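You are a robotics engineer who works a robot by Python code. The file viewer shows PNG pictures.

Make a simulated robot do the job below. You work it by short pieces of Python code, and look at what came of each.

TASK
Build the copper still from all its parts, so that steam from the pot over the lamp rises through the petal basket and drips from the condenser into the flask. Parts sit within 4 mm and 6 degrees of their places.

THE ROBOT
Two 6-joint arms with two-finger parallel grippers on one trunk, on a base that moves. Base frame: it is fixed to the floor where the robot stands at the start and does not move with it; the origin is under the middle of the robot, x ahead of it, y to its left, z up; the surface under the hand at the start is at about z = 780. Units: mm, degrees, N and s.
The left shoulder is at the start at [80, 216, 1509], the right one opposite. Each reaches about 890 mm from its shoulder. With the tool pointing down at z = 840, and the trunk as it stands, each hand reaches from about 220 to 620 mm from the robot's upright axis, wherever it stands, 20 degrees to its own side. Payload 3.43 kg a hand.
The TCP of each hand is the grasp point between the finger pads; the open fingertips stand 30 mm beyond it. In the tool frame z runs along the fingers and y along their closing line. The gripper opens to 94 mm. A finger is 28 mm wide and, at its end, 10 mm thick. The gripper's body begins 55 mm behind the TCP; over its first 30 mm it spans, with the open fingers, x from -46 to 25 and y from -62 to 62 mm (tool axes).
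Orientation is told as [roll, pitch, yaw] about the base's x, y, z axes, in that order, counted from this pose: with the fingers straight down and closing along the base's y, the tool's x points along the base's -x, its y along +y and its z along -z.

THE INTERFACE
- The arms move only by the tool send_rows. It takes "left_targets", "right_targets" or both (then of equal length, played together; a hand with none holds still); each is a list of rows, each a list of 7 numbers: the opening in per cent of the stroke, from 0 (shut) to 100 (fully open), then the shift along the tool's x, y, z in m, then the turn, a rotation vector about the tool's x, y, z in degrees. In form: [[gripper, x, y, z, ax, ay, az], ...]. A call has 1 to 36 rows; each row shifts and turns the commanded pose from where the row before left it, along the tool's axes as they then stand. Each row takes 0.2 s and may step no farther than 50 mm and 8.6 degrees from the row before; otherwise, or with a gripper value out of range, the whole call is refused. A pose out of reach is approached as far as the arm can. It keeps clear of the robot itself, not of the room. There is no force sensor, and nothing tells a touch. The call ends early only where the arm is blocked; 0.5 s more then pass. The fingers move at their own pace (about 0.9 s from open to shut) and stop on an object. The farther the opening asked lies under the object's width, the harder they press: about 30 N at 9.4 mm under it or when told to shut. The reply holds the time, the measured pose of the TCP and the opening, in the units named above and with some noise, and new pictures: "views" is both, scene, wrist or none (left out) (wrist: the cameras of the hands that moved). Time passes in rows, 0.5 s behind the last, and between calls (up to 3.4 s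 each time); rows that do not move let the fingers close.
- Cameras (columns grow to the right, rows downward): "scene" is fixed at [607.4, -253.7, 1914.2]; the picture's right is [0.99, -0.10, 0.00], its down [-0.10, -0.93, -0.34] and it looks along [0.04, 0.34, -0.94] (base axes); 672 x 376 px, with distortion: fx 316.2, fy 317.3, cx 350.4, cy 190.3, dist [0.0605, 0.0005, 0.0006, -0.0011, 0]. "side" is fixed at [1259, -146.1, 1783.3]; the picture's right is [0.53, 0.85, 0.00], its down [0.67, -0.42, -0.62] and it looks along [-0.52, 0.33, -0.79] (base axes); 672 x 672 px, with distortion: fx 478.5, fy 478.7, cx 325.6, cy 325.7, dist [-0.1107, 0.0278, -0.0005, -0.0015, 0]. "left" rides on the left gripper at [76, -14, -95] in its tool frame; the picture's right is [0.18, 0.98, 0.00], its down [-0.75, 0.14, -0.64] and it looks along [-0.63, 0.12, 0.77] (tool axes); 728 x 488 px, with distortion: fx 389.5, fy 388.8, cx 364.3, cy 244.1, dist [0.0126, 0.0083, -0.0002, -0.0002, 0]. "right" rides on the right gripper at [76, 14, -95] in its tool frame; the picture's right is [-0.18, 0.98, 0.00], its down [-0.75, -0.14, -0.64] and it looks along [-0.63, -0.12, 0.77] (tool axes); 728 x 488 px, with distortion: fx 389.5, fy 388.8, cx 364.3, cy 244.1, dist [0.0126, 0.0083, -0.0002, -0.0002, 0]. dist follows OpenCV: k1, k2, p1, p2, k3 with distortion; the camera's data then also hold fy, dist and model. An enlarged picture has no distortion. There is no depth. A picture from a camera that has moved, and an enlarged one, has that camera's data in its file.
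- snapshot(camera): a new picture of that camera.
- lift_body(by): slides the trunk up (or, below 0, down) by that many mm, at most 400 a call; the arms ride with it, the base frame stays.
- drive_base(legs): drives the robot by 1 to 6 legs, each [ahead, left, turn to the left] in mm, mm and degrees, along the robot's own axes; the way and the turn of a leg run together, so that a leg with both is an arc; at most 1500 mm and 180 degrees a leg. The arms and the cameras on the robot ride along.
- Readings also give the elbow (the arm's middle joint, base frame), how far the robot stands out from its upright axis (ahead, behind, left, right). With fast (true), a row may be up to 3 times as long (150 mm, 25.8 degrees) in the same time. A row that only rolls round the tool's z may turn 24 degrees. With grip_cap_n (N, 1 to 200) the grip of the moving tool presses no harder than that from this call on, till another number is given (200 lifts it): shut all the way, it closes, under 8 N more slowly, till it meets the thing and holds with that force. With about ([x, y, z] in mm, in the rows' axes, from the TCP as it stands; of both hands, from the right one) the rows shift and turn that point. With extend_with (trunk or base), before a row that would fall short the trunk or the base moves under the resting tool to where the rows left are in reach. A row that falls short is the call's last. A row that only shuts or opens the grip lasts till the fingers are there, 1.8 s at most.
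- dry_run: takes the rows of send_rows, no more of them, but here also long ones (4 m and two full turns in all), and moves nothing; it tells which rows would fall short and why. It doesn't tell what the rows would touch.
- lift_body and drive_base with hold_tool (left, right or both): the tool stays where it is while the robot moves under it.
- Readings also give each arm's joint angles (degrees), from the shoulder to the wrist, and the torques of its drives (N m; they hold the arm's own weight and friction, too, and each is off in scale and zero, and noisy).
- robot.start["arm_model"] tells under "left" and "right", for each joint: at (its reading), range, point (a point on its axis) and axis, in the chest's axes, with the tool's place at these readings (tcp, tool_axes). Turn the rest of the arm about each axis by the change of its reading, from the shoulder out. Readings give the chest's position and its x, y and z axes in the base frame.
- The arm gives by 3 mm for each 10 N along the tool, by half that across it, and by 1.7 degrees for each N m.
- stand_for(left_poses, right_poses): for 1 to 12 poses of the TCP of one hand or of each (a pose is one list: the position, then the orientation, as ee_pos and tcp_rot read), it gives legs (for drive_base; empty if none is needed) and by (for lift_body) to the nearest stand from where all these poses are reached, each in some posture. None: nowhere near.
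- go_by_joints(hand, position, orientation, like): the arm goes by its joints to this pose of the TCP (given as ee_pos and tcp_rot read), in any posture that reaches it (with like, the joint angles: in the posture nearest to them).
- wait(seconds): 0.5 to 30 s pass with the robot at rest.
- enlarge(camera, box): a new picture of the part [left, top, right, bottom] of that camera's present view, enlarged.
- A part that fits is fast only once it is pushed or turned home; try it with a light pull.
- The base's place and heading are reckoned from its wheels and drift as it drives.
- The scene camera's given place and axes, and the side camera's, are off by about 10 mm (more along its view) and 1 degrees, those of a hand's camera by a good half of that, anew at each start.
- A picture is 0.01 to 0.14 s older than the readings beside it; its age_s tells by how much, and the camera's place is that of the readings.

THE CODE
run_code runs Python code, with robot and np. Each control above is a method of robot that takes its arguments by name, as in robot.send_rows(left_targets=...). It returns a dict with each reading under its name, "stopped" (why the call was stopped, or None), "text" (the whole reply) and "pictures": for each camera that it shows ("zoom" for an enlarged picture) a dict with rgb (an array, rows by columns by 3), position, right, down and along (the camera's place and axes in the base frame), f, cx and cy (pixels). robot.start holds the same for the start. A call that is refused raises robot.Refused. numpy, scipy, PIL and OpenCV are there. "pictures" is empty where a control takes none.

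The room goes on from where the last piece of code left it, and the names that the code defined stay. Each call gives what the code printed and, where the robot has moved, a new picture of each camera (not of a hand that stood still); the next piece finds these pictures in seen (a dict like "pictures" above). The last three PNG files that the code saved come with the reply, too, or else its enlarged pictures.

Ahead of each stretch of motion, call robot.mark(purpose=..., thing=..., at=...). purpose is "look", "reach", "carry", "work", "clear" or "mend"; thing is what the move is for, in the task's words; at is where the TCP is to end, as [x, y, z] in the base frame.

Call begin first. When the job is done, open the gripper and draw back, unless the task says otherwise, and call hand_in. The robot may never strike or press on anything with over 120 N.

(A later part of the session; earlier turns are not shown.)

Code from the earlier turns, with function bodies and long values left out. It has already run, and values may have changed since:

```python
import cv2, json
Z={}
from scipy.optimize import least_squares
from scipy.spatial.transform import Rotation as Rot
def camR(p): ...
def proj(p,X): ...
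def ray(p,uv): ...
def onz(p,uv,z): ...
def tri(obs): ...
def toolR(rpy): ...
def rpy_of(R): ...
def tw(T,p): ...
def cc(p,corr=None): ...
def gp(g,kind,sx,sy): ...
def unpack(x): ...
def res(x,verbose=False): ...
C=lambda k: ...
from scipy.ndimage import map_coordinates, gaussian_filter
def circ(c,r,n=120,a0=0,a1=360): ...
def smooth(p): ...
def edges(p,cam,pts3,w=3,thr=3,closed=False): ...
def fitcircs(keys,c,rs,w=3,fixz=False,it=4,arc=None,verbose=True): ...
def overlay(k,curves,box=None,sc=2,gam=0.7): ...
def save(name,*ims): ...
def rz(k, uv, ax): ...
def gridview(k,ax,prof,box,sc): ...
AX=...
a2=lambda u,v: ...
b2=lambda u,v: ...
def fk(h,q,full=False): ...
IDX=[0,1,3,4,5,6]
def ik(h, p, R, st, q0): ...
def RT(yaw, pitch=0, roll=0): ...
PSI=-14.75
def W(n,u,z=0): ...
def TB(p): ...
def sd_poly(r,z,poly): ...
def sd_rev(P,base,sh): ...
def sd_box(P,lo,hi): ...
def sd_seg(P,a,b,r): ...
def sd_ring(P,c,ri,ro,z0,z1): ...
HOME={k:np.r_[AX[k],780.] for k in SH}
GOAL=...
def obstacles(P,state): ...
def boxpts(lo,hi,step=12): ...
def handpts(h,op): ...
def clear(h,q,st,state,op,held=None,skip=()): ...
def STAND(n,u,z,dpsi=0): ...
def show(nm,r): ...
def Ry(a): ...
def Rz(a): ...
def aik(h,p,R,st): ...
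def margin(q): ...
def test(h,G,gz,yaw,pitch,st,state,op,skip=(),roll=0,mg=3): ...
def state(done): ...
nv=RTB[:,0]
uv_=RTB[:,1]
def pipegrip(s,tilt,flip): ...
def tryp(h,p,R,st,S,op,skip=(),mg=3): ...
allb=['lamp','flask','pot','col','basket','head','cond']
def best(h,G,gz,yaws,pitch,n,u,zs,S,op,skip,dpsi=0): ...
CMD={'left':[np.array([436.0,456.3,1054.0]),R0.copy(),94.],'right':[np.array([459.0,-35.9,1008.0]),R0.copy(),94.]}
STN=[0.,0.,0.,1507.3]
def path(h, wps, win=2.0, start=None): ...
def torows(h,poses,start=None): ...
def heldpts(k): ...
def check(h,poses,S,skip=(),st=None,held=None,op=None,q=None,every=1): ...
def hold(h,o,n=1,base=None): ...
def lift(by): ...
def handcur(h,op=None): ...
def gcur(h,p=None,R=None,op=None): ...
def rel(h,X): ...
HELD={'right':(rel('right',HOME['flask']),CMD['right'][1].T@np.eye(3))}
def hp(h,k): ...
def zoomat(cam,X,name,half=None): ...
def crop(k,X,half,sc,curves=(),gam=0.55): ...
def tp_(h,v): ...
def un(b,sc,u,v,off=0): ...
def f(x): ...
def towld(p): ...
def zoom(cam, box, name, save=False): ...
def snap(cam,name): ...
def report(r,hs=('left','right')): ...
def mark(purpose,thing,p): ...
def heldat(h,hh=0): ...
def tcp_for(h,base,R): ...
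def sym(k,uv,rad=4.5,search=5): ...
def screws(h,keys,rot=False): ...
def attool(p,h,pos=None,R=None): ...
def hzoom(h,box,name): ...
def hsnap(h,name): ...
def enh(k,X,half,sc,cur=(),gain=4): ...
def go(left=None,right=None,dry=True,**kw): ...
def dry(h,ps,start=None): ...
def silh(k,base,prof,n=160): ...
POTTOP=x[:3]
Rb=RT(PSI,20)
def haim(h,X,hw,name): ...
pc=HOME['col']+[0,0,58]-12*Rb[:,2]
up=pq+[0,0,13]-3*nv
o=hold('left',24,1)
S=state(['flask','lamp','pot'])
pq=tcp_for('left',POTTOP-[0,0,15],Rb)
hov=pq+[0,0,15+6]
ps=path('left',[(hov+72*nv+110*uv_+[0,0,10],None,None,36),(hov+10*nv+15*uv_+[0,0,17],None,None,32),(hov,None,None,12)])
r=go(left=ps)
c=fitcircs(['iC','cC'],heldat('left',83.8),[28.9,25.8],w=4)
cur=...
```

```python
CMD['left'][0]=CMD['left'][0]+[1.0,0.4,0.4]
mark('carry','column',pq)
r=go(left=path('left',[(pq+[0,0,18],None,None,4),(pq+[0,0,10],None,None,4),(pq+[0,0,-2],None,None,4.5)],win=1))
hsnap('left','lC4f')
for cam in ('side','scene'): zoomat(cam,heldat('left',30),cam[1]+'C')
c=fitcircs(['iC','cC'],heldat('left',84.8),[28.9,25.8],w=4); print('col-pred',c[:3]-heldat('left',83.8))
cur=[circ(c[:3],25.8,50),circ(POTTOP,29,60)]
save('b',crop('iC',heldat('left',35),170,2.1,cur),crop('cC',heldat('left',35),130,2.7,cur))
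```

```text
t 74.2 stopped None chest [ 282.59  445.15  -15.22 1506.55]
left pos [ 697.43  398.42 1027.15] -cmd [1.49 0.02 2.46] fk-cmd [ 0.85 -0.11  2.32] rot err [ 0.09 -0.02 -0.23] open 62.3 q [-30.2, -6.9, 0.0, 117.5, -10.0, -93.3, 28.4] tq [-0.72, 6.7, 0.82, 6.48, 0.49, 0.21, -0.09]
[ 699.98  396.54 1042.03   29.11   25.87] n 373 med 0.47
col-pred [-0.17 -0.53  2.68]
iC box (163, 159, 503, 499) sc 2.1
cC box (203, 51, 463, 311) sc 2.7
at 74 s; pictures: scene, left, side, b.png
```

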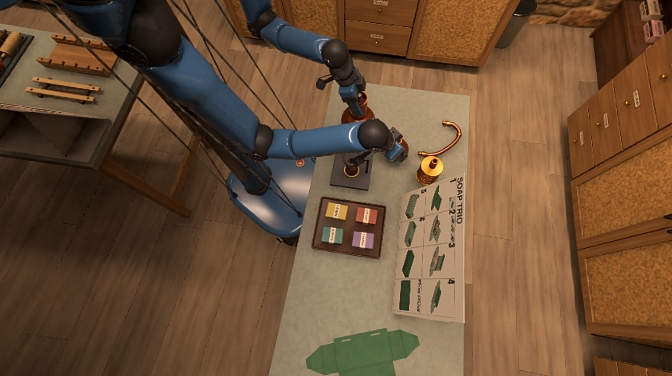

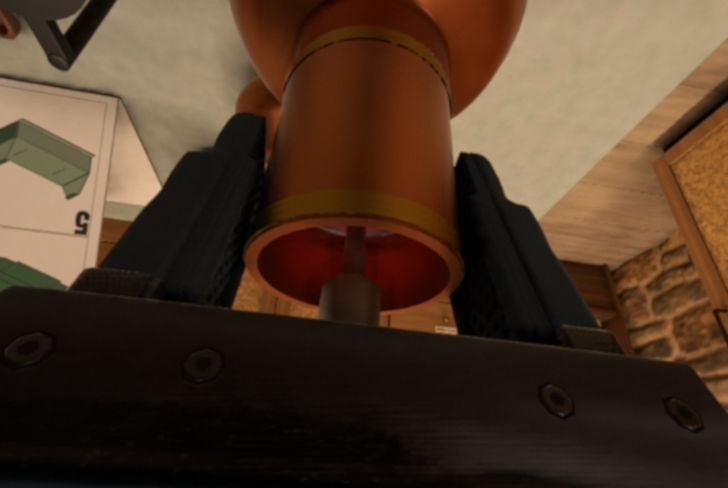

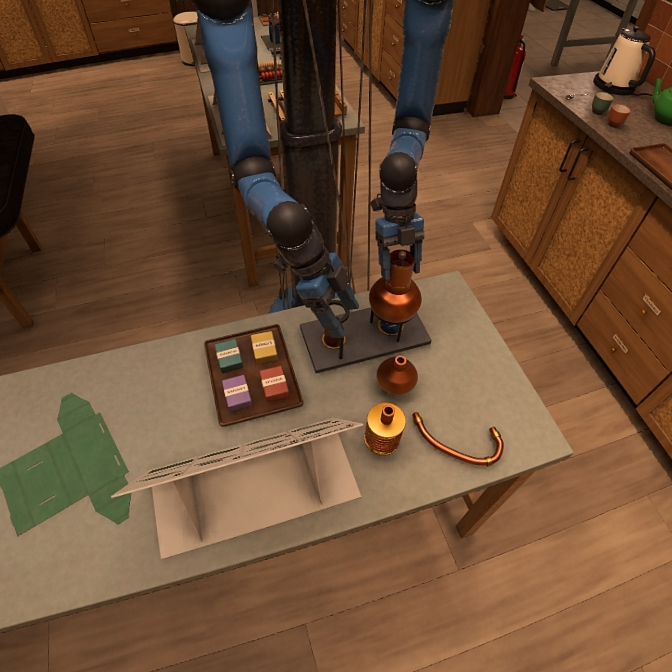

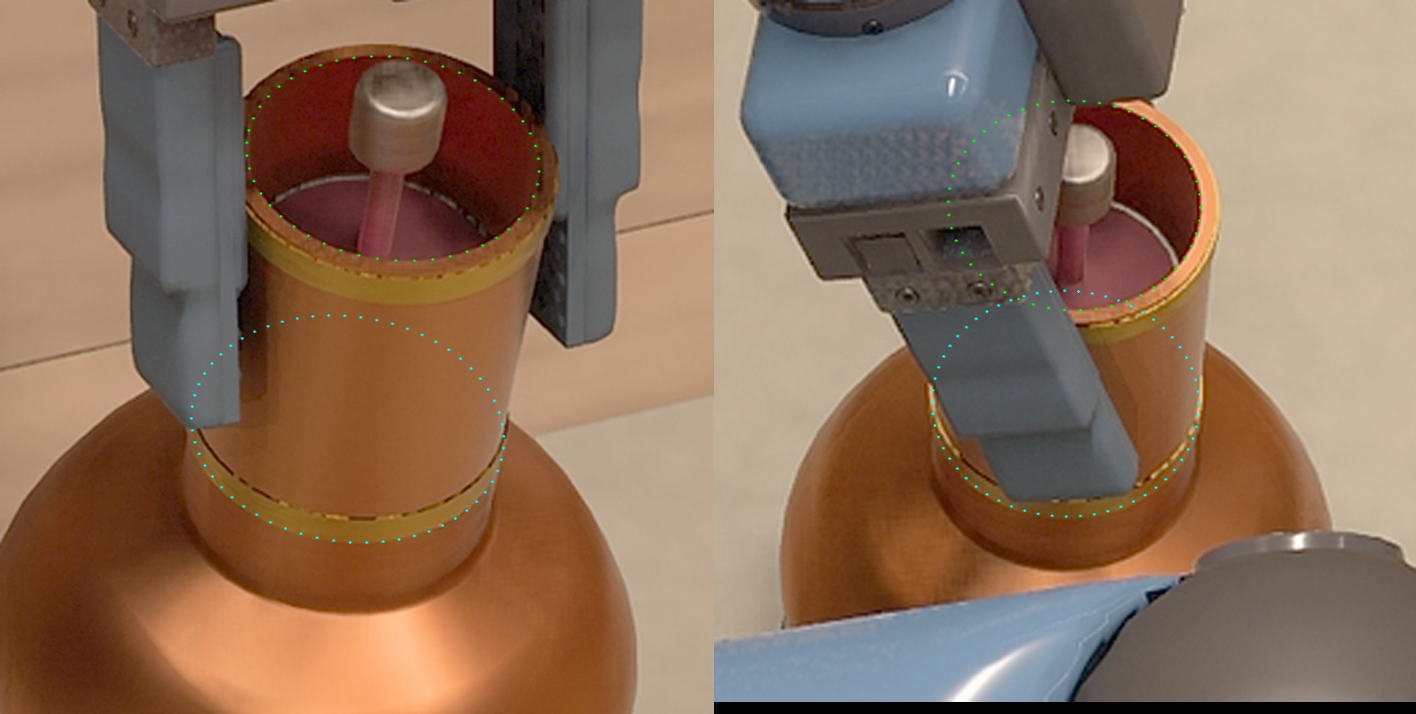

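```python
GOAL['col']=np.r_[c[:2],1042-83.8]; GOAL['basket']=GOAL['col']+[0,0,17]
S=state(['flask','lamp','pot','col','basket'])
for s_,tilt in ((45,15),(45,20),(48,18),(52,20)):
    G,R,gz,yaw=pipegrip(s_,tilt,0); p=G-R[:,2]*gz
    print('pipe',s_,tilt,round(yaw-PSI),TB(G).round(),[(z,c_[0],q[IDX].round().astype(int).tolist()) for z in (1250,1200,1170,1140) for c_,q in tryp('left',p,R,STN[:3]+[z],state(allb),36,['pipe','table'])[:1]])
parkL=W(290,-110,1135)
o=[[pq+[0,0,-0.5],CMD['left'][1],70],[pq+[0,0,-0.5],CMD['left'][1],86]]
ps=path('left',[(pq-58*Rb[:,2]+[0,0,8],None,86,22),(W(160,-200,1125),RT(PSI-8,22),70,36),(parkL,RT(PSI-22,22),44,38)],start=o[-1])
check('left',ps,S,every=2)
```

```text
pipe 45 15 -24 [ 527. -161.  790.] [(1170, (45.4, 'upper', 'head'), [-1, 66, 22, 6, -75, -24]), (1140, (54.0, 'upper', 'head'), [-1, 65, 31, 6, -82, -23])]
pipe 45 20 -24 [ 527. -161.  790.] [(1200, (53.0, 'upper', 'head'), [0, 58, 33, 8, -73, -25]), (1170, (59.3, 'body', 'pipe'), [0, 57, 39, 8, -79, -24]), (1140, (50.6, 'upper', 'pot'), [0, 58, 44, 8, -83, -24])]
pipe 48 18 -28 [ 530. -162.  790.] [(1170, (53.6, 'upper', 'head'), [0, 62, 30, 9, -76, -29]), (1140, (60.4, 'body', 'pipe'), [0, 62, 36, 8, -82, -28])]
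pipe 52 20 -35 [ 534. -165.  790.] [(1170, (56.3, 'upper', 'head'), [1, 63, 27, 12, -74, -36]), (1140, (58.8, 'body', 'pipe'), [1, 63, 34, 11, -80, -35])]
0 [ 139. -277. 1032.] [-30, -7, 119, -10, -94, 29] mg21 dq1 [(13.0, 'fing', 'col'), (18.8, 'fing', 'basket')] 
2 [ 128. -277. 1067.] [-32, -7, 125, -11, -101, 28] mg14 dq4 [(13.2, 'fing', 'col'), (29.8, 'fing', 'basket')] 
4 [ 135. -250. 1102.] [-26, -6, 131, -8, -106, 20] mg9 dq6 [(14.8, 'fing', 'basket'), (26.4, 'fing', 'col')] 
6 [ 171. -195. 1124.] [-12, -3, 132, -1, -107, 3] mg8 dq8 [(47.2, 'fing', 'basket'), (50.5, 'fing', 'col')] 
8 [ 229. -152. 1130.] [-1, 6, 123, 5, -107, -11] mg8 dq7 [(101.7, 'fing', 'col'), (113.5, 'fing', 'basket')] 
10 [ 282. -116. 1134.] [5, 14, 113, 10, -107, -21] mg8 dq5 [(162.5, 'fing', 'col'), (174.8, 'fing', 'basket')] 
11 [ 290. -110. 1135.] [6, 15, 111, 10, -106, -23] mg9 dq2 [(172.0, 'fing', 'col'), (184.7, 'fing', 'basket')]
at 74 s; pictures: none, as the robot has not moved
```

```python
ps=path('left',[(pq-72*Rb[:,2]+[0,0,10],None,86,24),(W(160,-200,1130),RT(PSI-8,22),70,36),(parkL,RT(PSI-22,22),44,38)],start=o[-1])
mark('clear','column',parkL)
r=go(left=o+ps)
for cam in ('side','scene'): zoomat(cam,np.r_[AX['big'],1000],cam[1]+'C')
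c=fitcircs(['iC','cC'],GOAL['col']+[0,0,83.8],[28.9,25.8],w=3); COLTOP=c[:3]
k=fitcircs(['iC','cC'],COLTOP+[0,0,16],[6.9],w=4)
cur=[circ(c[:3],25.8,50),circ(POTTOP,29,60),circ(k[:3],7,20)]
save('b',crop('iC',np.r_[AX['big'],1000],200,1.8,cur),crop('cC',np.r_[AX['big'],1000],150,2.4,cur))
for pitch,yaw in ((28,65),(30,70),(33,70)):
    show('head pick',test('right',HOME['head']+[0,0,96],18,yaw,pitch,STN,S,50,['head']))
    for y2 in (20,35,50): show(' put %d'%y2,test('right',COLTOP+[0,0,96+16+15],18,y2,pitch,STN,S,50,['head'],mg=0))
```

```text
t 78.2 stopped None chest [ 284.69  444.86  -15.22 1506.95]
left pos [ 883.31  522.04 1135.65] -cmd [0.72 0.49 0.65] fk-cmd [ 2.21  0.69 -0.31] rot err [-0.18  0.38 -0.11] open 44.2 q [6.4, 15.5, 0.0, 110.6, 10.8, -106.4, -23.1] tq [-0.8, 16.91, 0.86, 8.19, 0.19, 0.52, 0.01]
[ 700.08  396.27 1042.53   28.88   25.8 ] n 462 med 0.24
[ 699.88  396.3  1058.75    7.05] n 241 med 0.25
iC box (131, 138, 531, 538) sc 1.8
cC box (185, 36, 485, 336) sc 2.4
head pick ([-17, 22, 54, 24, -59, -58], [(16.6, 'cam', 'legs'), (34.7, 'cam', 'smallring')])
 put 20 ([-46, 10, 128, -12, -112, 18], [(95.8, 'fing', 'basket'), (110.3, 'fing', 'col')])
 put 35 ([-41, 9, 130, -3, -110, 4], [(95.8, 'fing', 'basket'), (110.2, 'fing', 'col')])
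 put 50 ([-36, 9, 129, 7, -111, -10], [(95.8, 'fing', 'basket'), (110.2, 'fing', 'col')])
head pick ([-16, 23, 52, 28, -60, -66], [(21.0, 'cam', 'legs'), (42.9, 'cam', 'smallring')])
 put 20 ([-46, 8, 129, -13, -109, 18], [(95.6, 'fing', 'basket'), (110.0, 'fing', 'col')])
 put 35 ([-41, 7, 131, -3, -108, 4], [(95.6, 'fing', 'basket'), (110.0, 'fing', 'col')])
 put 50 ([-36, 8, 130, 8, -108, -10], [(95.6, 'fing', 'basket'), (110.0, 'fing', 'col')])
head pick ([-15, 22, 52, 32, -58, -69], [(18.2, 'cam', 'legs'), (40.6, 'cam', 'smallring')])
 put 20 ([-47, 6, 130, -15, -106, 19], [(95.3, 'fing', 'basket'), (109.7, 'fing', 'col')])
 put 35 ([-41, 5, 132, -3, -104, 4], [(95.3, 'fing', 'basket'), (109.7, 'fing', 'col')])
 put 50 ([-36, 6, 131, 8, -105, -10], [(95.3, 'fing', 'basket'), (109.7, 'fing', 'col')])
at 78 s; pictures: scene, left, side, b.png
```

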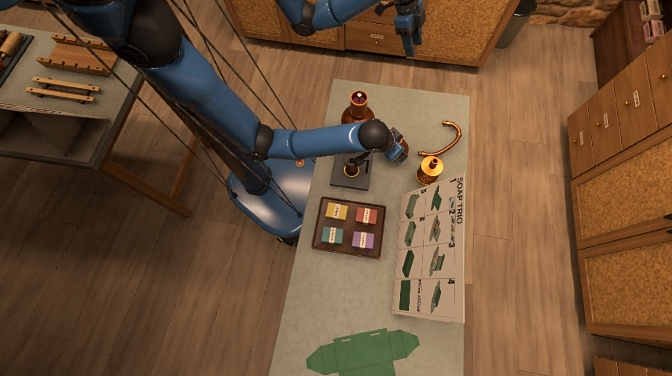

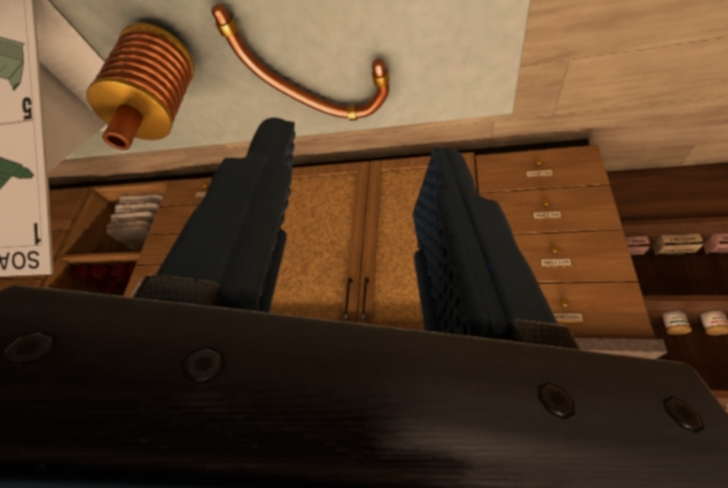

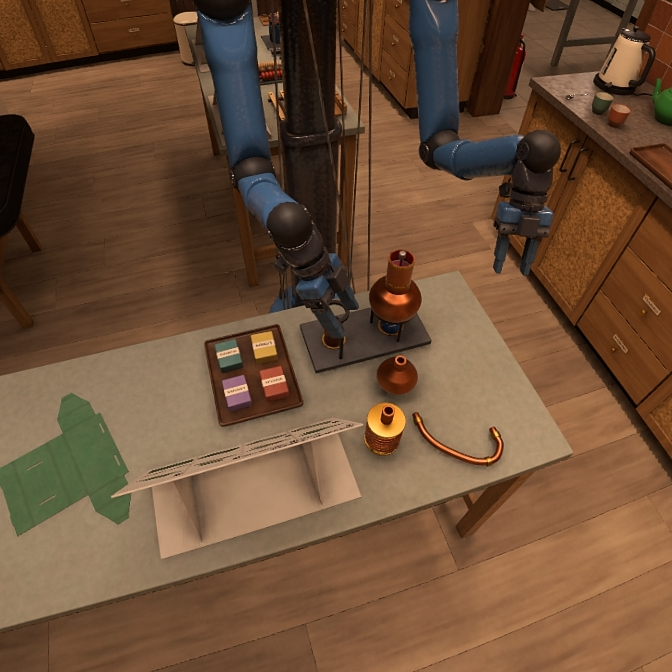

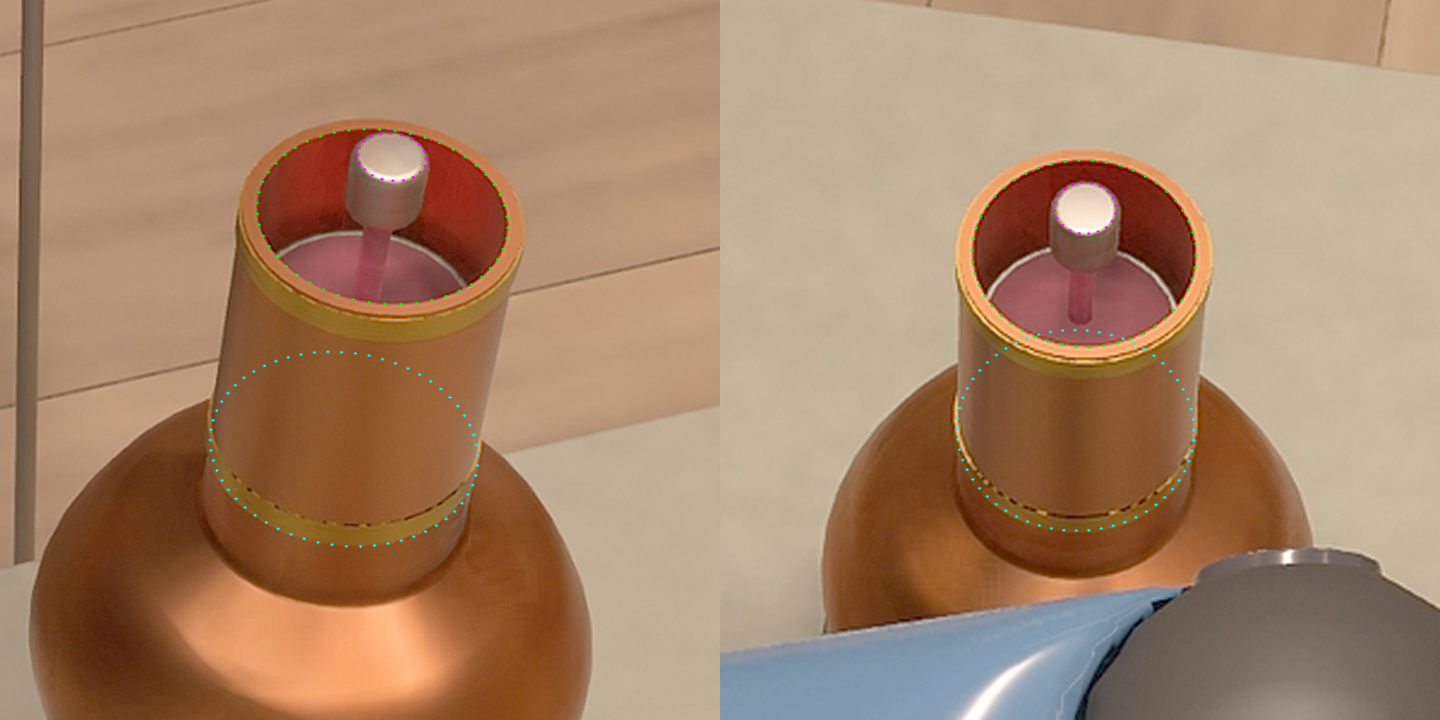

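```python
GOAL['col']=COLTOP-[0,0,83.8]; GOAL['basket']=GOAL['col']+[0,0,17]; S=state(['flask','lamp','pot','col','basket'])
Rh=RT(PSI+74,30); ph=HOME['head']+[0,0,96]-21*Rh[:,2]; pre=ph-42*Rh[:,2]
ps=path('right',[(pre-25*Rh[:,2]+[0,0,10],Rh,50,38),(pre,Rh,50,22)])
q=check('right',ps,S,every=2); check('right',path('right',[(ph,None,48,15)],start=ps[-1]),S,q=q,every=2)
mark('reach','head',ph)
r=go(right=ps)
haim('right',HOME['head']+[0,0,85],170,'rH')
top=np.r_[AX['head'],887.3]
x=fitcircs(['rH'],top,[12.4,8.4],w=9,fixz=True); print('seen-true',x[:2]-AX['head'])
zoomat('side',tp_('right',[0,0,0]),'iH')
cur=[circ(top,12.5,40),circ(top,8.4,30),circ(top-[0,0,65],48,70)]
save('a',crop('iH',tp_('right',[0,0,0]),280,1.3,cur+[gcur('right')]),overlay('rH',cur,None,1))
```

```text
0 [ 276. -459. 1068.] [-3, 10, 103, 21, -94, -44] mg21 dq2 [(125.4, 'fing', 'legs'), (135.8, 'fing', 'smallring')] 
2 [ 283. -420. 1023.] [-7, 12, 92, 23, -87, -53] mg28 dq7 [(91.6, 'fing', 'legs'), (105.1, 'fing', 'smallring')] 
4 [ 291. -376.  971.] [-11, 16, 77, 26, -79, -63] mg36 dq8 [(66.3, 'fing', 'head'), (79.8, 'fing', 'pot')] 
6 [ 295. -357.  936.] [-12, 19, 66, 28, -72, -68] mg43 dq4 [(29.2, 'fing', 'head'), (61.2, 'cam', 'legs')] 
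7 [ 296. -355.  931.] [-13, 20, 64, 28, -71, -68] mg44 dq1 [(24.7, 'fing', 'head'), (56.6, 'cam', 'legs')] 
0 [ 296. -353.  927.] [-13, 20, 63, 28, -70, -68] mg45 dq1 [(21.7, 'fing', 'head'), (53.5, 'cam', 'legs')] 
2 [ 299. -342.  906.] [-14, 22, 56, 29, -65, -70] mg50 dq5 [(11.7, 'fing', 'head'), (36.2, 'cam', 'legs')] 
4 [ 301. -335.  894.] [-15, 24, 50, 29, -62, -71] mg48 dq1 [(10.1, 'fing', 'head'), (30.1, 'cam', 'legs')] 
t 80.5 stopped None chest [ 284.69  444.96  -15.22 1506.95]
right pos [826.6  283.46 932.05] -cmd [1.01 0.26 1.49] fk-cmd [0.37 0.06 0.16] rot err [ 0.13 -0.18 -0.21] open 49.6 q [-12.7, 19.6, 0.0, 64.4, 27.8, -70.8, -67.8] tq [-0.6, 14.26, 0.11, 5.56, 0.53, 0.25, 0.0]
[842.01 310.26 887.3   12.3    8.32] n 236 med 0.23
seen-true [ 0.32 -0.  ]
iH box (52, 55, 612, 615) sc 1.3
at 81 s; pictures: scene, right, side, a.png
```

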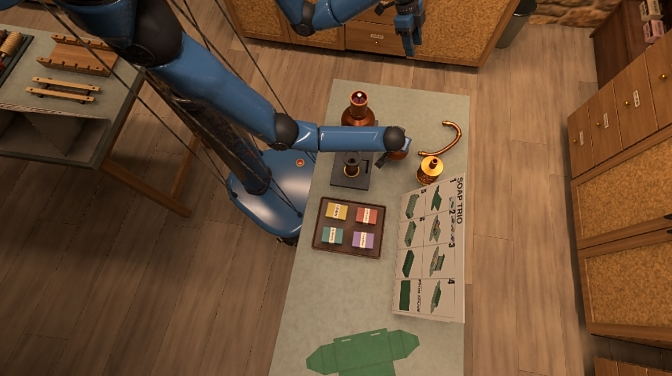

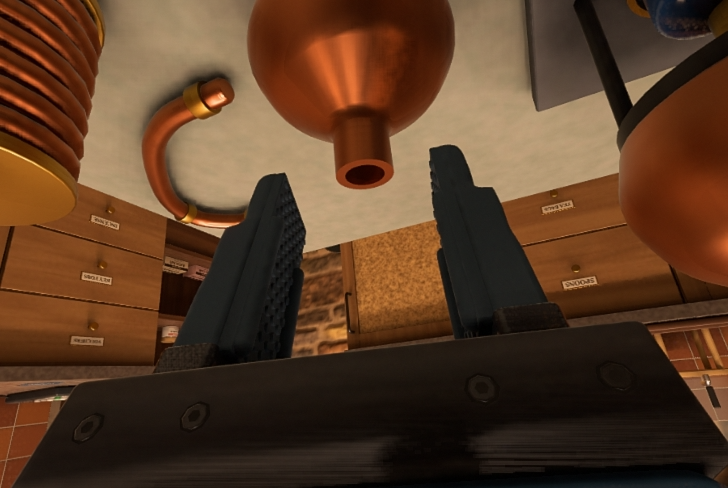

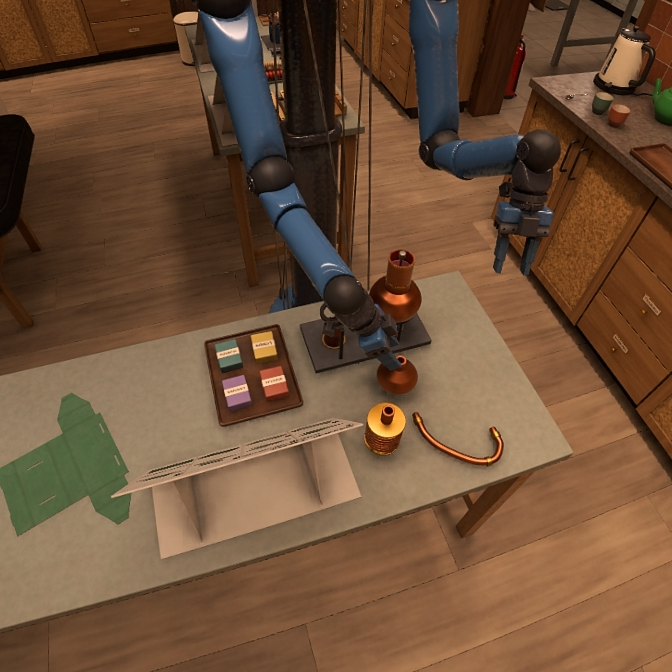

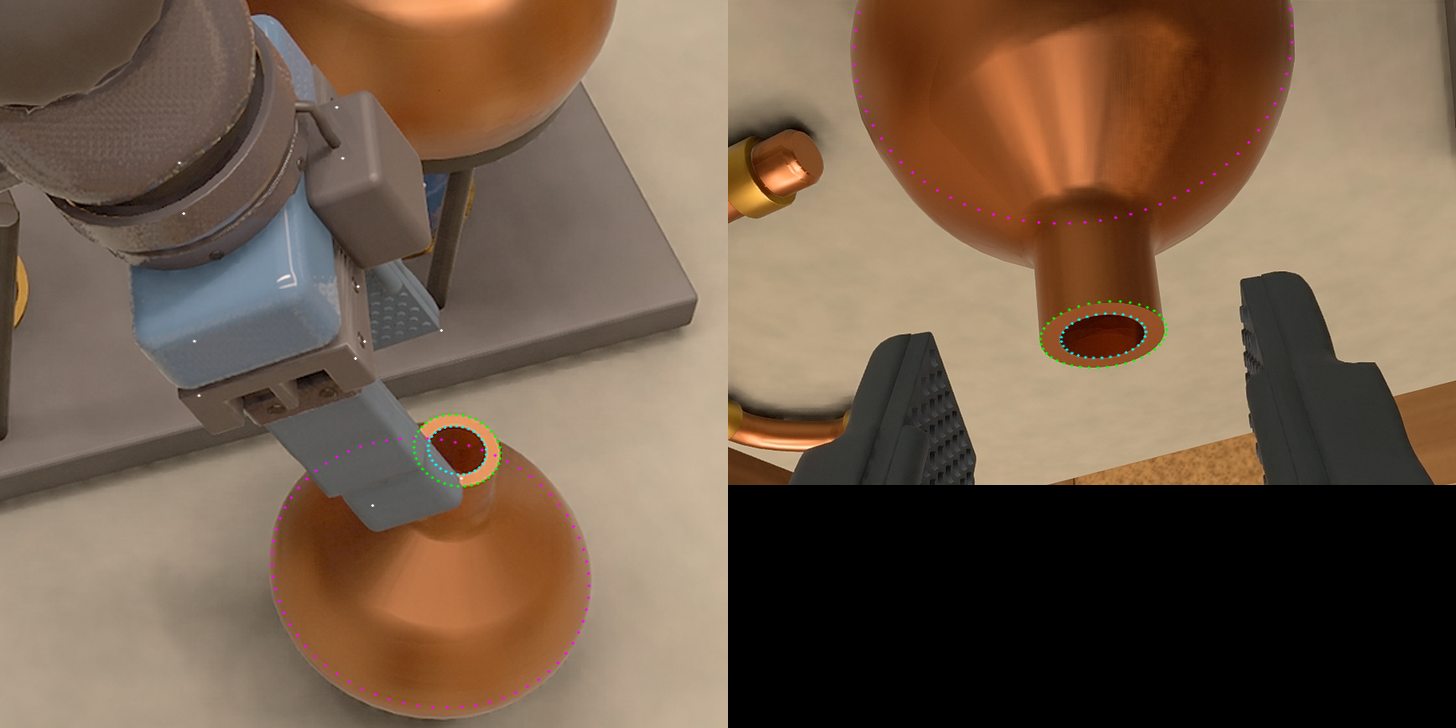

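```python
CMD['right'][0]=CMD['right'][0]+[-0.3,0,0]
mark('reach','head',ph)
ps=path('right',[(ph,None,44,15)])
r=go(right=ps+hold('right',0,1,ps[-1]))
hsnap('right','rH1f'); haim('right',HOME['head']+[0,0,75],200,'rH1')
zoomat('side',tp_('right',[0,0,40]),'iH')
x=fitcircs(['rH1'],top,[12.4,8.4],w=9,fixz=True); print('seen-true',x[:2]-AX['head'])
save('a',crop('iH',tp_('right',[0,0,50]),200,1.8,cur),overlay('rH1',cur,None,1))
HELD['right']=(rel('right',HOME['head']),CMD['right'][1].T@np.eye(3))
S=state(['flask','lamp','pot','col','basket']); S.pop('head')
Rq=RT(PSI+22,30); pq=tcp_for('right',COLTOP-[0,0,14],Rq); hov=pq+[0,0,14+7]
ps=path('right',[(ph+[0,0,35],None,None,22),(W(270,-335,1090),RT(PSI+52,30),None,40),(W(235,-322,1180),RT(PSI+36,30),None,38),(hov+8*nv+[0,0,40],Rq,None,32),(hov+[0,0,22],None,None,16),(hov,None,None,12)])
check('right',ps,S,held=hp('right','head'),op=25,every=1); dry('right',ps)
```

```text
t 82.7 stopped None chest [ 281.99  445.45  -15.22 1508.45]
right pos [838.91 301.32 899.55] -cmd [2.59 0.08 5.36] fk-cmd [ 0.36 -0.47  6.62] rot err [ 0.3  -0.08 -0.11] open 24.5 q [-14.7, 24.4, 0.0, 50.9, 29.5, -62.3, -70.6] tq [-1.21, 11.4, -0.13, 3.12, -0.29, -0.16, -0.04]
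[846.18 315.3  887.3   10.86   9.8 ] n 113 med 0.86
seen-true [4.48 5.04]
iH box (143, 144, 543, 544) sc 1.8
0 [ 301. -335.  900.] [-15, 25, 51, 29, -62, -71] mg49 dq0 [(32.5, 'cam', 'legs'), (55.5, 'cam', 'smallring')] (5.7, 'table')
1 [ 301. -335.  916.] [-15, 23, 56, 28, -66, -68] mg49 dq5 [(42.2, 'cam', 'legs'), (62.4, 'cam', 'smallring')] (22.0, 'table')
2 [ 298. -335.  945.] [-15, 20, 66, 26, -70, -62] mg45 dq10 [(62.7, 'cam', 'legs'), (71.9, 'fing', 'pot')] (50.6, 'table')
3 [ 291. -335.  981.] [-16, 17, 77, 24, -75, -54] mg40 dq11 [(75.8, 'body', 'col'), (78.1, 'fing', 'pot')] (45.1, 'pot')
4 [ 284. -335. 1019.] [-17, 15, 87, 21, -80, -45] mg35 dq10 [(73.0, 'body', 'col'), (88.3, 'body', 'basket')] (47.5, 'pot')
5 [ 276. -335. 1057.] [-18, 14, 95, 18, -85, -36] mg30 dq9 [(80.3, 'body', 'col'), (90.8, 'body', 'basket')] (58.2, 'pot')
6 [ 267. -333. 1093.] [-20, 13, 103, 15, -90, -28] mg25 dq8 [(83.1, 'fing', 'col'), (97.7, 'fing', 'basket')] (59.8, 'col')
7 [ 255. -329. 1128.] [-22, 13, 110, 11, -95, -20] mg20 dq9 [(89.8, 'fing', 'col'), (100.0, 'fing', 'basket')] (50.6, 'col')
8 [ 241. -324. 1160.] [-25, 14, 116, 7, -100, -11] mg15 dq8 [(103.2, 'fing', 'col'), (105.4, 'fing', 'basket')] (49.3, 'col')
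9 [ 221. -316. 1181.] [-29, 14, 120, 3, -104, -4] mg11 dq7 [(107.5, 'fing', 'basket'), (112.4, 'fing', 'col')] (43.8, 'col')
10 [ 194. -304. 1191.] [-34, 12, 124, -2, -107, 3] mg8 dq7 [(104.2, 'fing', 'basket'), (115.5, 'fing', 'col')] (34.3, 'basket')
11 [ 167. -292. 1197.] [-39, 11, 127, -7, -109, 9] mg6 dq7 [(106.2, 'fing', 'basket'), (121.9, 'fing', 'col')] (24.6, 'basket')
12 [ 147. -284. 1197.] [-43, 10, 129, -11, -110, 14] mg5 dq5 [(105.7, 'fing', 'basket'), (121.7, 'fing', 'col')] (25.0, 'basket')
13 [ 138. -282. 1188.] [-45, 9, 129, -12, -109, 16] mg6 dq2 [(96.3, 'fing', 'basket'), (112.2, 'fing', 'col')] (20.7, 'basket')
14 [ 136. -282. 1175.] [-45, 7, 128, -12, -107, 17] mg8 dq2 [(84.0, 'fing', 'basket'), (99.7, 'fing', 'col')] (16.6, 'basket')
15 [ 136. -282. 1167.] [-45, 6, 128, -12, -105, 17] mg10 dq2 [(75.5, 'fing', 'basket'), (91.2, 'fing', 'col')] (9.9, 'col')
16 [ 136. -282. 1164.] [-45, 6, 127, -12, -105, 17] mg10 dq1 [(72.4, 'fing', 'basket'), (88.1, 'fing', 'col')] (6.8, 'col')
every row is in reach
at 83 s; pictures: scene, right, side, a.png
```

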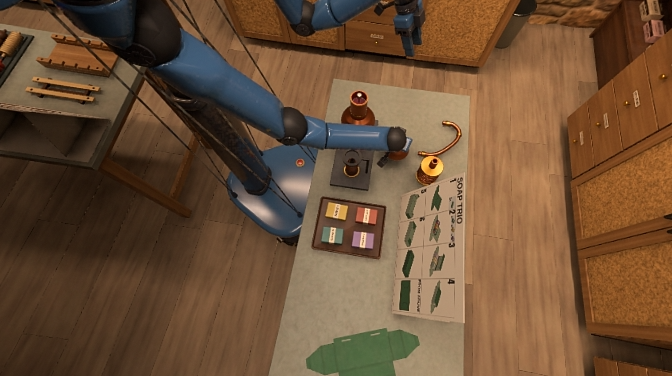

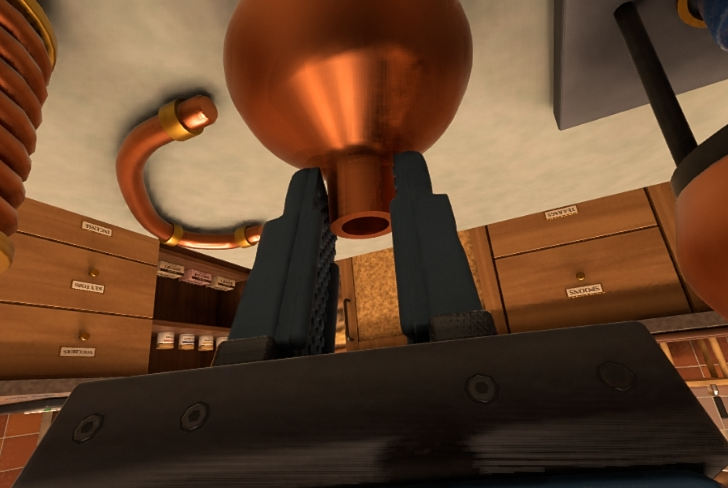

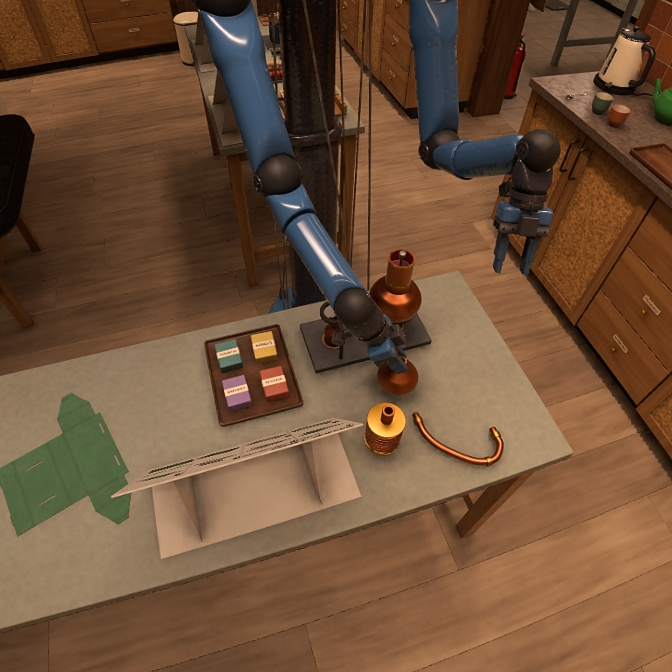

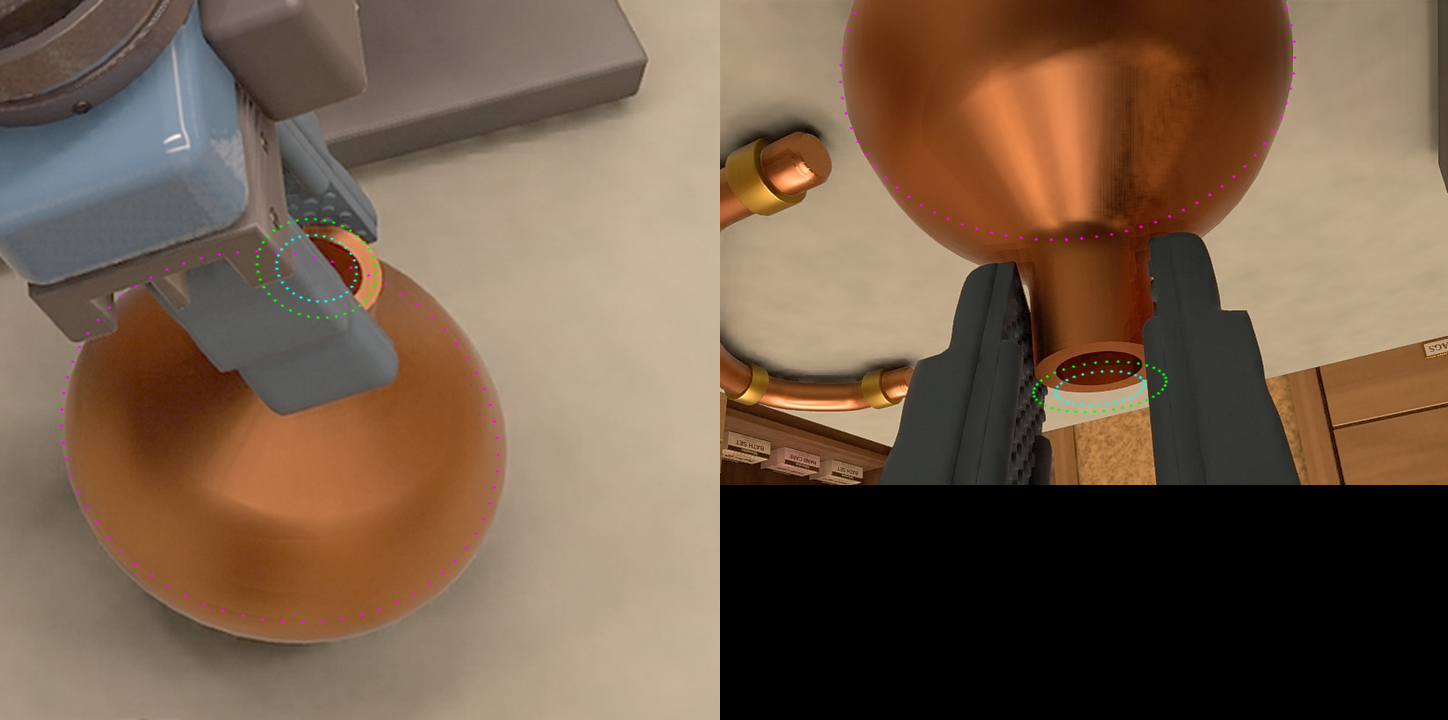

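```python
def revpts(base,tilt,hr,n=180):
    Rm=Rot.from_rotvec([tilt[0],tilt[1],0],degrees=True).as_matrix()
    return np.vstack([circ([0,0,h_],r_,n) for h_,r_ in hr])@Rm.T+base
def support(cam,P,nrm): return (proj(cam,P)@nrm.T).max(0)
def siledges(k,P,w=4,excl=None,thr=4):
    cam=C(k); uv=proj(cam,P); hull=cv2.convexHull(uv.astype(np.float32))[:,0,:].astype(float)
    hull=np.vstack([hull,hull[:1]]); s_=np.r_[0,np.cumsum(np.linalg.norm(np.diff(hull,axis=0),axis=1))]
    t=np.linspace(0,s_[-1],160,endpoint=False); q=np.stack([np.interp(t,s_,hull[:,0]),np.interp(t,s_,hull[:,1])],1)
    tg=np.roll(q,-1,0)-np.roll(q,1,0); tg/=np.linalg.norm(tg,axis=1)[:,None]; nrm=np.stack([tg[:,1],-tg[:,0]],1)
    nrm*=np.sign(((q-q.mean(0))*nrm).sum(1))[:,None]
    s=np.arange(-w-1,w+1.01,0.25); im=smooth(Z[k]); xy=q[:,None]+s[None,:,None]*nrm[:,None]
    v=np.stack([map_coordinates(im[...,i],[xy[...,1],xy[...,0]],order=1,mode='nearest') for i in range(3)],-1)
    gr=np.linalg.norm(v[:,4:]-v[:,:-4],axis=2); ss=s[2:-2]; j=gr.argmax(1); H,Wd=im.shape[:2]
    ok=(gr.max(1)>thr)&(j>0)&(j<len(ss)-1)&(q[:,0]>w+2)&(q[:,0]<Wd-w-3)&(q[:,1]>w+2)&(q[:,1]<H-w-3)
    return cam,(q+ss[j][:,None]*nrm)[ok],nrm[ok]
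hs=np.array([14,20,26,32,38,44,50,56,62,68.]); rs0=np.array([31,38,43,46.5,48,47.5,45,41,36,30.])
rs=rs0.copy(); keys=['s5','c5','c7','rH']
for it,w in enumerate((7,5,3,2)):
    E=[siledges(k,revpts(HOME['head'],[0,0],zip(hs,rs)),w) for k in keys]
    def f(x):
        P=revpts(HOME['head'],[0,0],list(zip(hs,x)),120)
        return np.r_[np.concatenate([support(cam,P,nr)-(e*nr).sum(1) for cam,e,nr in E]),0.3*(x-rs0),1.0*np.diff(x,3)]
    s=least_squares(f,rs,loss='cauchy',f_scale=0.7,diff_step=1e-3); rs=s.x
print(rs,np.median(np.abs(s.fun)))
HP=list(zip(hs,rs))
save('a',*[crop(k,HOME['head']+[0,0,45],hf,sc,[silh(k,HOME['head'],HP)]) for k,hf,sc in (('s5',150,1.6),('c5',100,2.4),('rH',300,0.9))])
```

```text
[30.5  37.39 42.64 46.2  47.94 48.48 46.9  43.77 38.39 30.52] 0.33632393537040883
s5 box (164, 0, 464, 300) sc 1.6
c5 box (395, 0, 595, 194) sc 2.4
rH box (49, 0, 649, 393) sc 0.9
at 83 s; pictures: a.png
```

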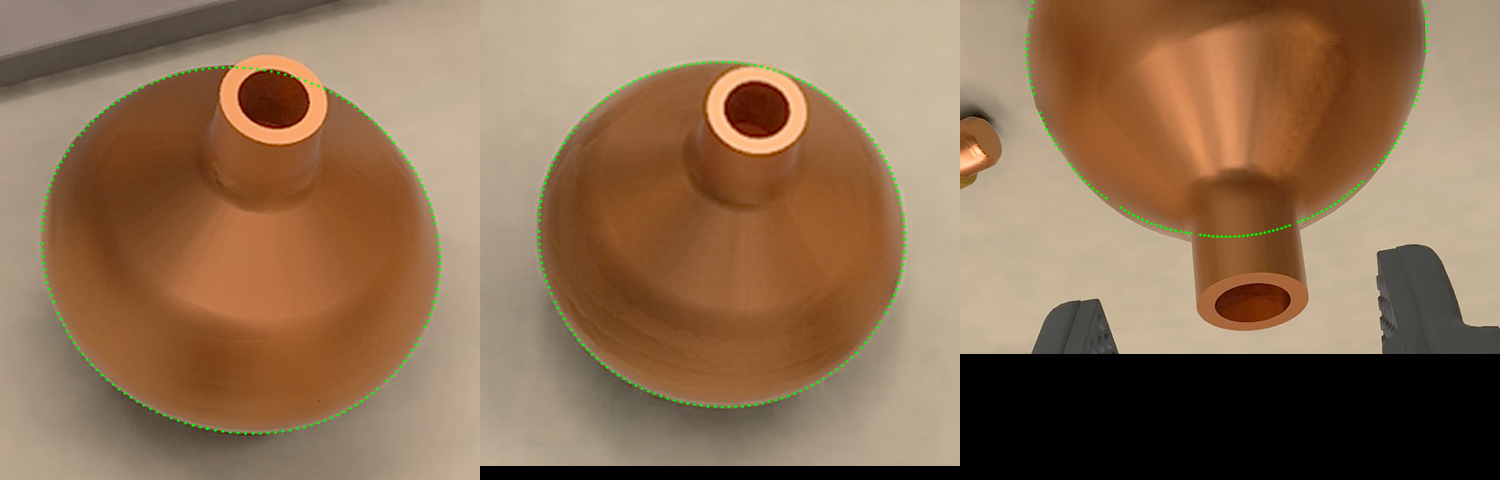

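```python
def fitrev(keys,base,tilt,hr,rims,ws=(6,4,2,2),fix=None,prior=0.02):
    x=np.r_[base,tilt].astype(float); x0=x.copy()
    for w in ws:
        E=[siledges(k,revpts(x[:3],x[3:],hr),w) for k in keys] if hr else []
        D=[]
        for k in keys:
            for rim in rims:
                e,nr,ok=edges(Z[k],C(k),revpts(x[:3],x[3:],[rim],120),min(w,4)); D.append((C(k),rim,e,nr,ok))
        def f(y):
            r_=[support(cam,revpts(y[:3],y[3:],hr,120),nr)-(e*nr).sum(1) for cam,e,nr in E]
            r_+=[((proj(cam,revpts(y[:3],y[3:],[rim],120))-e)*nr).sum(1)[ok] for cam,rim,e,nr,ok in D]
            return np.r_[np.concatenate(r_),(y-x0)*prior*(1 if fix is None else np.array(fix))]
        s=least_squares(lambda d:f(x+d),np.zeros(5),loss='cauchy',f_scale=0.6); x=x+s.x
    Rm=Rot.from_rotvec([x[3],x[4],0],degrees=True).as_matrix()
    print('base',x[:3],'tilt',x[3:],'top',x[:3]+Rm@[0,0,rims[0][0]],'med',np.median(np.abs(s.fun)).round(2),len(s.fun)); return x,Rm
HR=[(107.3,12.4),(107.3,8.35)]
fitrev(['s5','c5'],HOME['head'],[0,0],HP,HR)
zoomat('scene',HOME['head']+[0,0,50],'cH')
x,Rm=fitrev(['iH','cH'],HOME['head'],[-1,0.6],HP,HR); print(x[:3]-HOME['head'])
cur=[revpts(x[:3],x[3:],[r_],40) for r_ in HR]
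def silp(k,P): return P[cv2.convexHull(proj(C(k),P).astype(np.float32),returnPoints=False).ravel()]
save('a',*[crop(k,HOME['head']+[0,0,55],hf,sc,cur+[silp(k,revpts(x[:3],x[3:],HP))]) for k,hf,sc in (('iH',170,2.1),('cH',120,3))])
zoom('right',[520,0,728,140],'x2',True)
```

```text
base [841.33 310.31 779.98] tilt [0.02 0.19] top [841.69 310.27 887.28] med 0.25 796
base [842.92 310.42 780.37] tilt [0.02 0.33] top [843.53 310.39 887.67] med 0.27 348
[1.23 0.16 0.37]
iH box (131, 196, 471, 536) sc 2.1
cH box (219, 63, 459, 303) sc 3
at 83 s; pictures: a.png, x2.png
```

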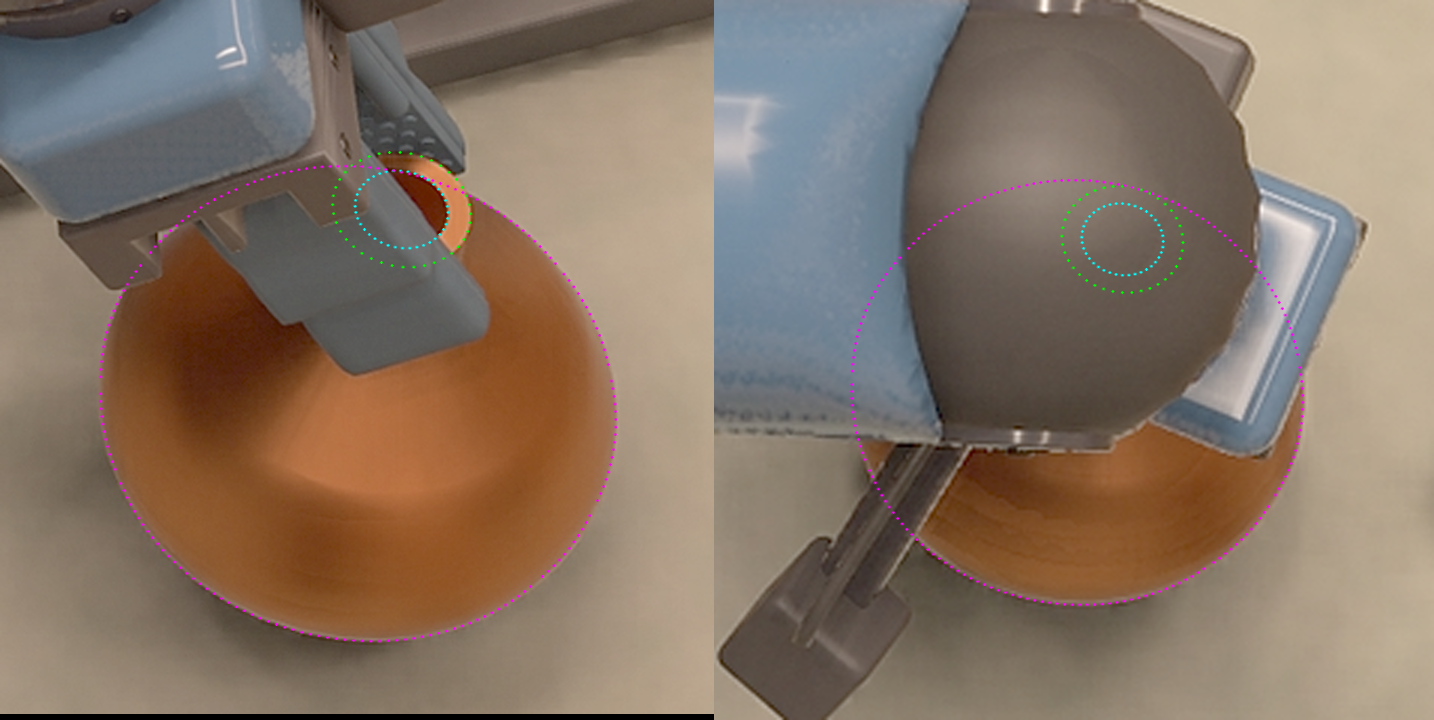

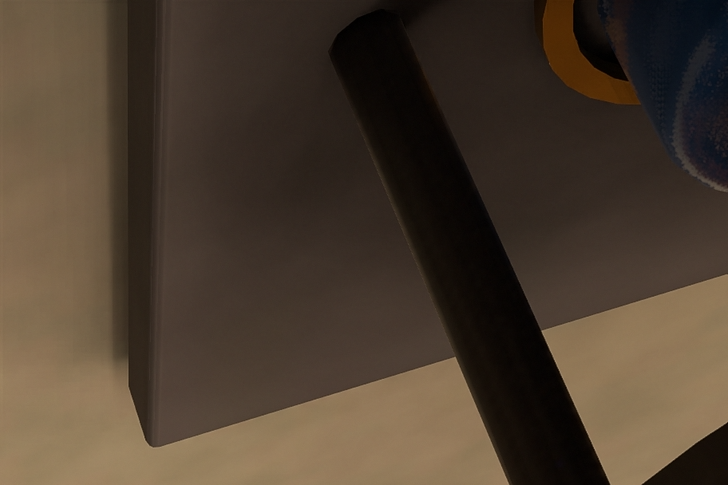

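```python
x,Rm=fitrev(['rH1'],HOME['head']+[0,0,-4.5],[0,0],HP,HR,fix=[1,1,1,2000,2000]); print('rel to cmd',x[:3]-HOME['head'])
assert abs(x[2]-775.5)<2.5
HELD['right']=(rel('right',x[:3]),CMD['right'][1].T@np.eye(3))
pq=tcp_for('right',COLTOP-[0,0,14],Rq); hov=pq+[0,0,14+7]
ps=path('right',[(ph+[0,0,40],None,None,20),(W(270,-335,1095),RT(PSI+52,30),None,40),(W(235,-322,1183),RT(PSI+36,30),None,38),(hov+8*nv+[0,0,38],Rq,None,32),(hov+[0,0,22],None,None,16),(hov,None,None,12)])
check('right',ps,S,held=hp('right','head'),op=25,every=3)
mark('carry','head',pq)
r=go(right=ps)
hsnap('right','rH2f'); haim('right',heldat('right',75),200,'rH2')
for cam in ('side','scene'): zoomat(cam,heldat('right',35),cam[1]+'H')
b=heldat('right',0); print('pred',b)
fitrev(['rH2'],b,[0,0],HP,HR,fix=[1,1,1,2000,2000])
x,Rm=fitrev(['iH','cH'],b,[0,0],HP,HR); print(x[:3]-b)
cur=[revpts(x[:3],x[3:],[r_],40) for r_ in HR]
save('a',*[crop(k,b+[0,0,35],hf,sc,cur+[silp(k,revpts(x[:3],x[3:],HP)),circ(COLTOP,29,50)]) for k,hf,sc in (('iH',230,1.55),('cH',170,2.1))])
save('b',np.dstack([Z['rH1f']['rgb'][...,0],Z['rH2f']['rgb'][...,0],Z['rH2f']['rgb'][...,0]])[:300,150:560].repeat(2,0).repeat(2,1))
```

```text
base [842.39 311.1  775.11] tilt [-0.46  0.19] top [842.75 311.97 882.4 ] med 0.24 273
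rel to cmd [ 0.69  0.84 -4.89]
0 [ 301. -335.  899.] [-15, 25, 51, 29, -62, -71] mg49 dq0 [(32.3, 'cam', 'legs'), (55.3, 'cam', 'smallring')] (0.4, 'table')
3 [ 294. -335.  972.] [-16, 18, 74, 25, -74, -57] mg41 dq11 [(77.0, 'fing', 'pot'), (78.5, 'body', 'col')] (49.9, 'pot')
6 [ 270. -334. 1087.] [-19, 14, 101, 16, -89, -30] mg26 dq8 [(83.4, 'fing', 'col'), (99.0, 'body', 'basket')] (63.0, 'col')
9 [ 225. -318. 1181.] [-28, 14, 120, 4, -104, -6] mg11 dq8 [(109.9, 'fing', 'basket'), (113.8, 'fing', 'col')] (46.1, 'col')
12 [ 148. -285. 1201.] [-43, 11, 129, -10, -111, 13] mg4 dq5 [(109.3, 'fing', 'basket'), (125.3, 'fing', 'col')] (23.3, 'basket')
15 [ 135. -282. 1172.] [-45, 6, 128, -12, -106, 17] mg9 dq2 [(80.5, 'fing', 'basket'), (96.1, 'fing', 'col')] (10.0, 'col')
16 [ 135. -282. 1169.] [-45, 6, 128, -12, -106, 17] mg9 dq1 [(77.3, 'fing', 'basket'), (93.0, 'fing', 'col')] (6.8, 'col')
t 86.5 stopped None chest [ 283.78  445.76  -15.22 1507.55]
right pos [ 689.65  394.38 1170.35] -cmd [ 1.06 -0.6   1.74] fk-cmd [ 0.7  -0.04  1.46] rot err [ 0.    0.   -0.16] open 24.5 q [-45.5, 6.2, 0.0, 128.3, -11.8, -106.2, 17.0] tq [-0.91, 10.02, 0.16, 5.56, -0.23, 0.71, 0.08]
pred [ 700.08  396.27 1049.53]
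base [ 700.43  396.33 1049.56] tilt [-0.11  0.23] top [ 700.86  396.53 1156.86] med 0.25 272
base [ 701.33  395.26 1049.98] tilt [0.19 0.33] top [ 701.95  394.91 1157.28] med 0.28 563
[ 1.25 -1.01  0.45]
iH box (102, 110, 562, 570) sc 1.55
cH box (168, 16, 508, 356) sc 2.1
at 87 s; pictures: scene, right, side, a.png, b.png
```

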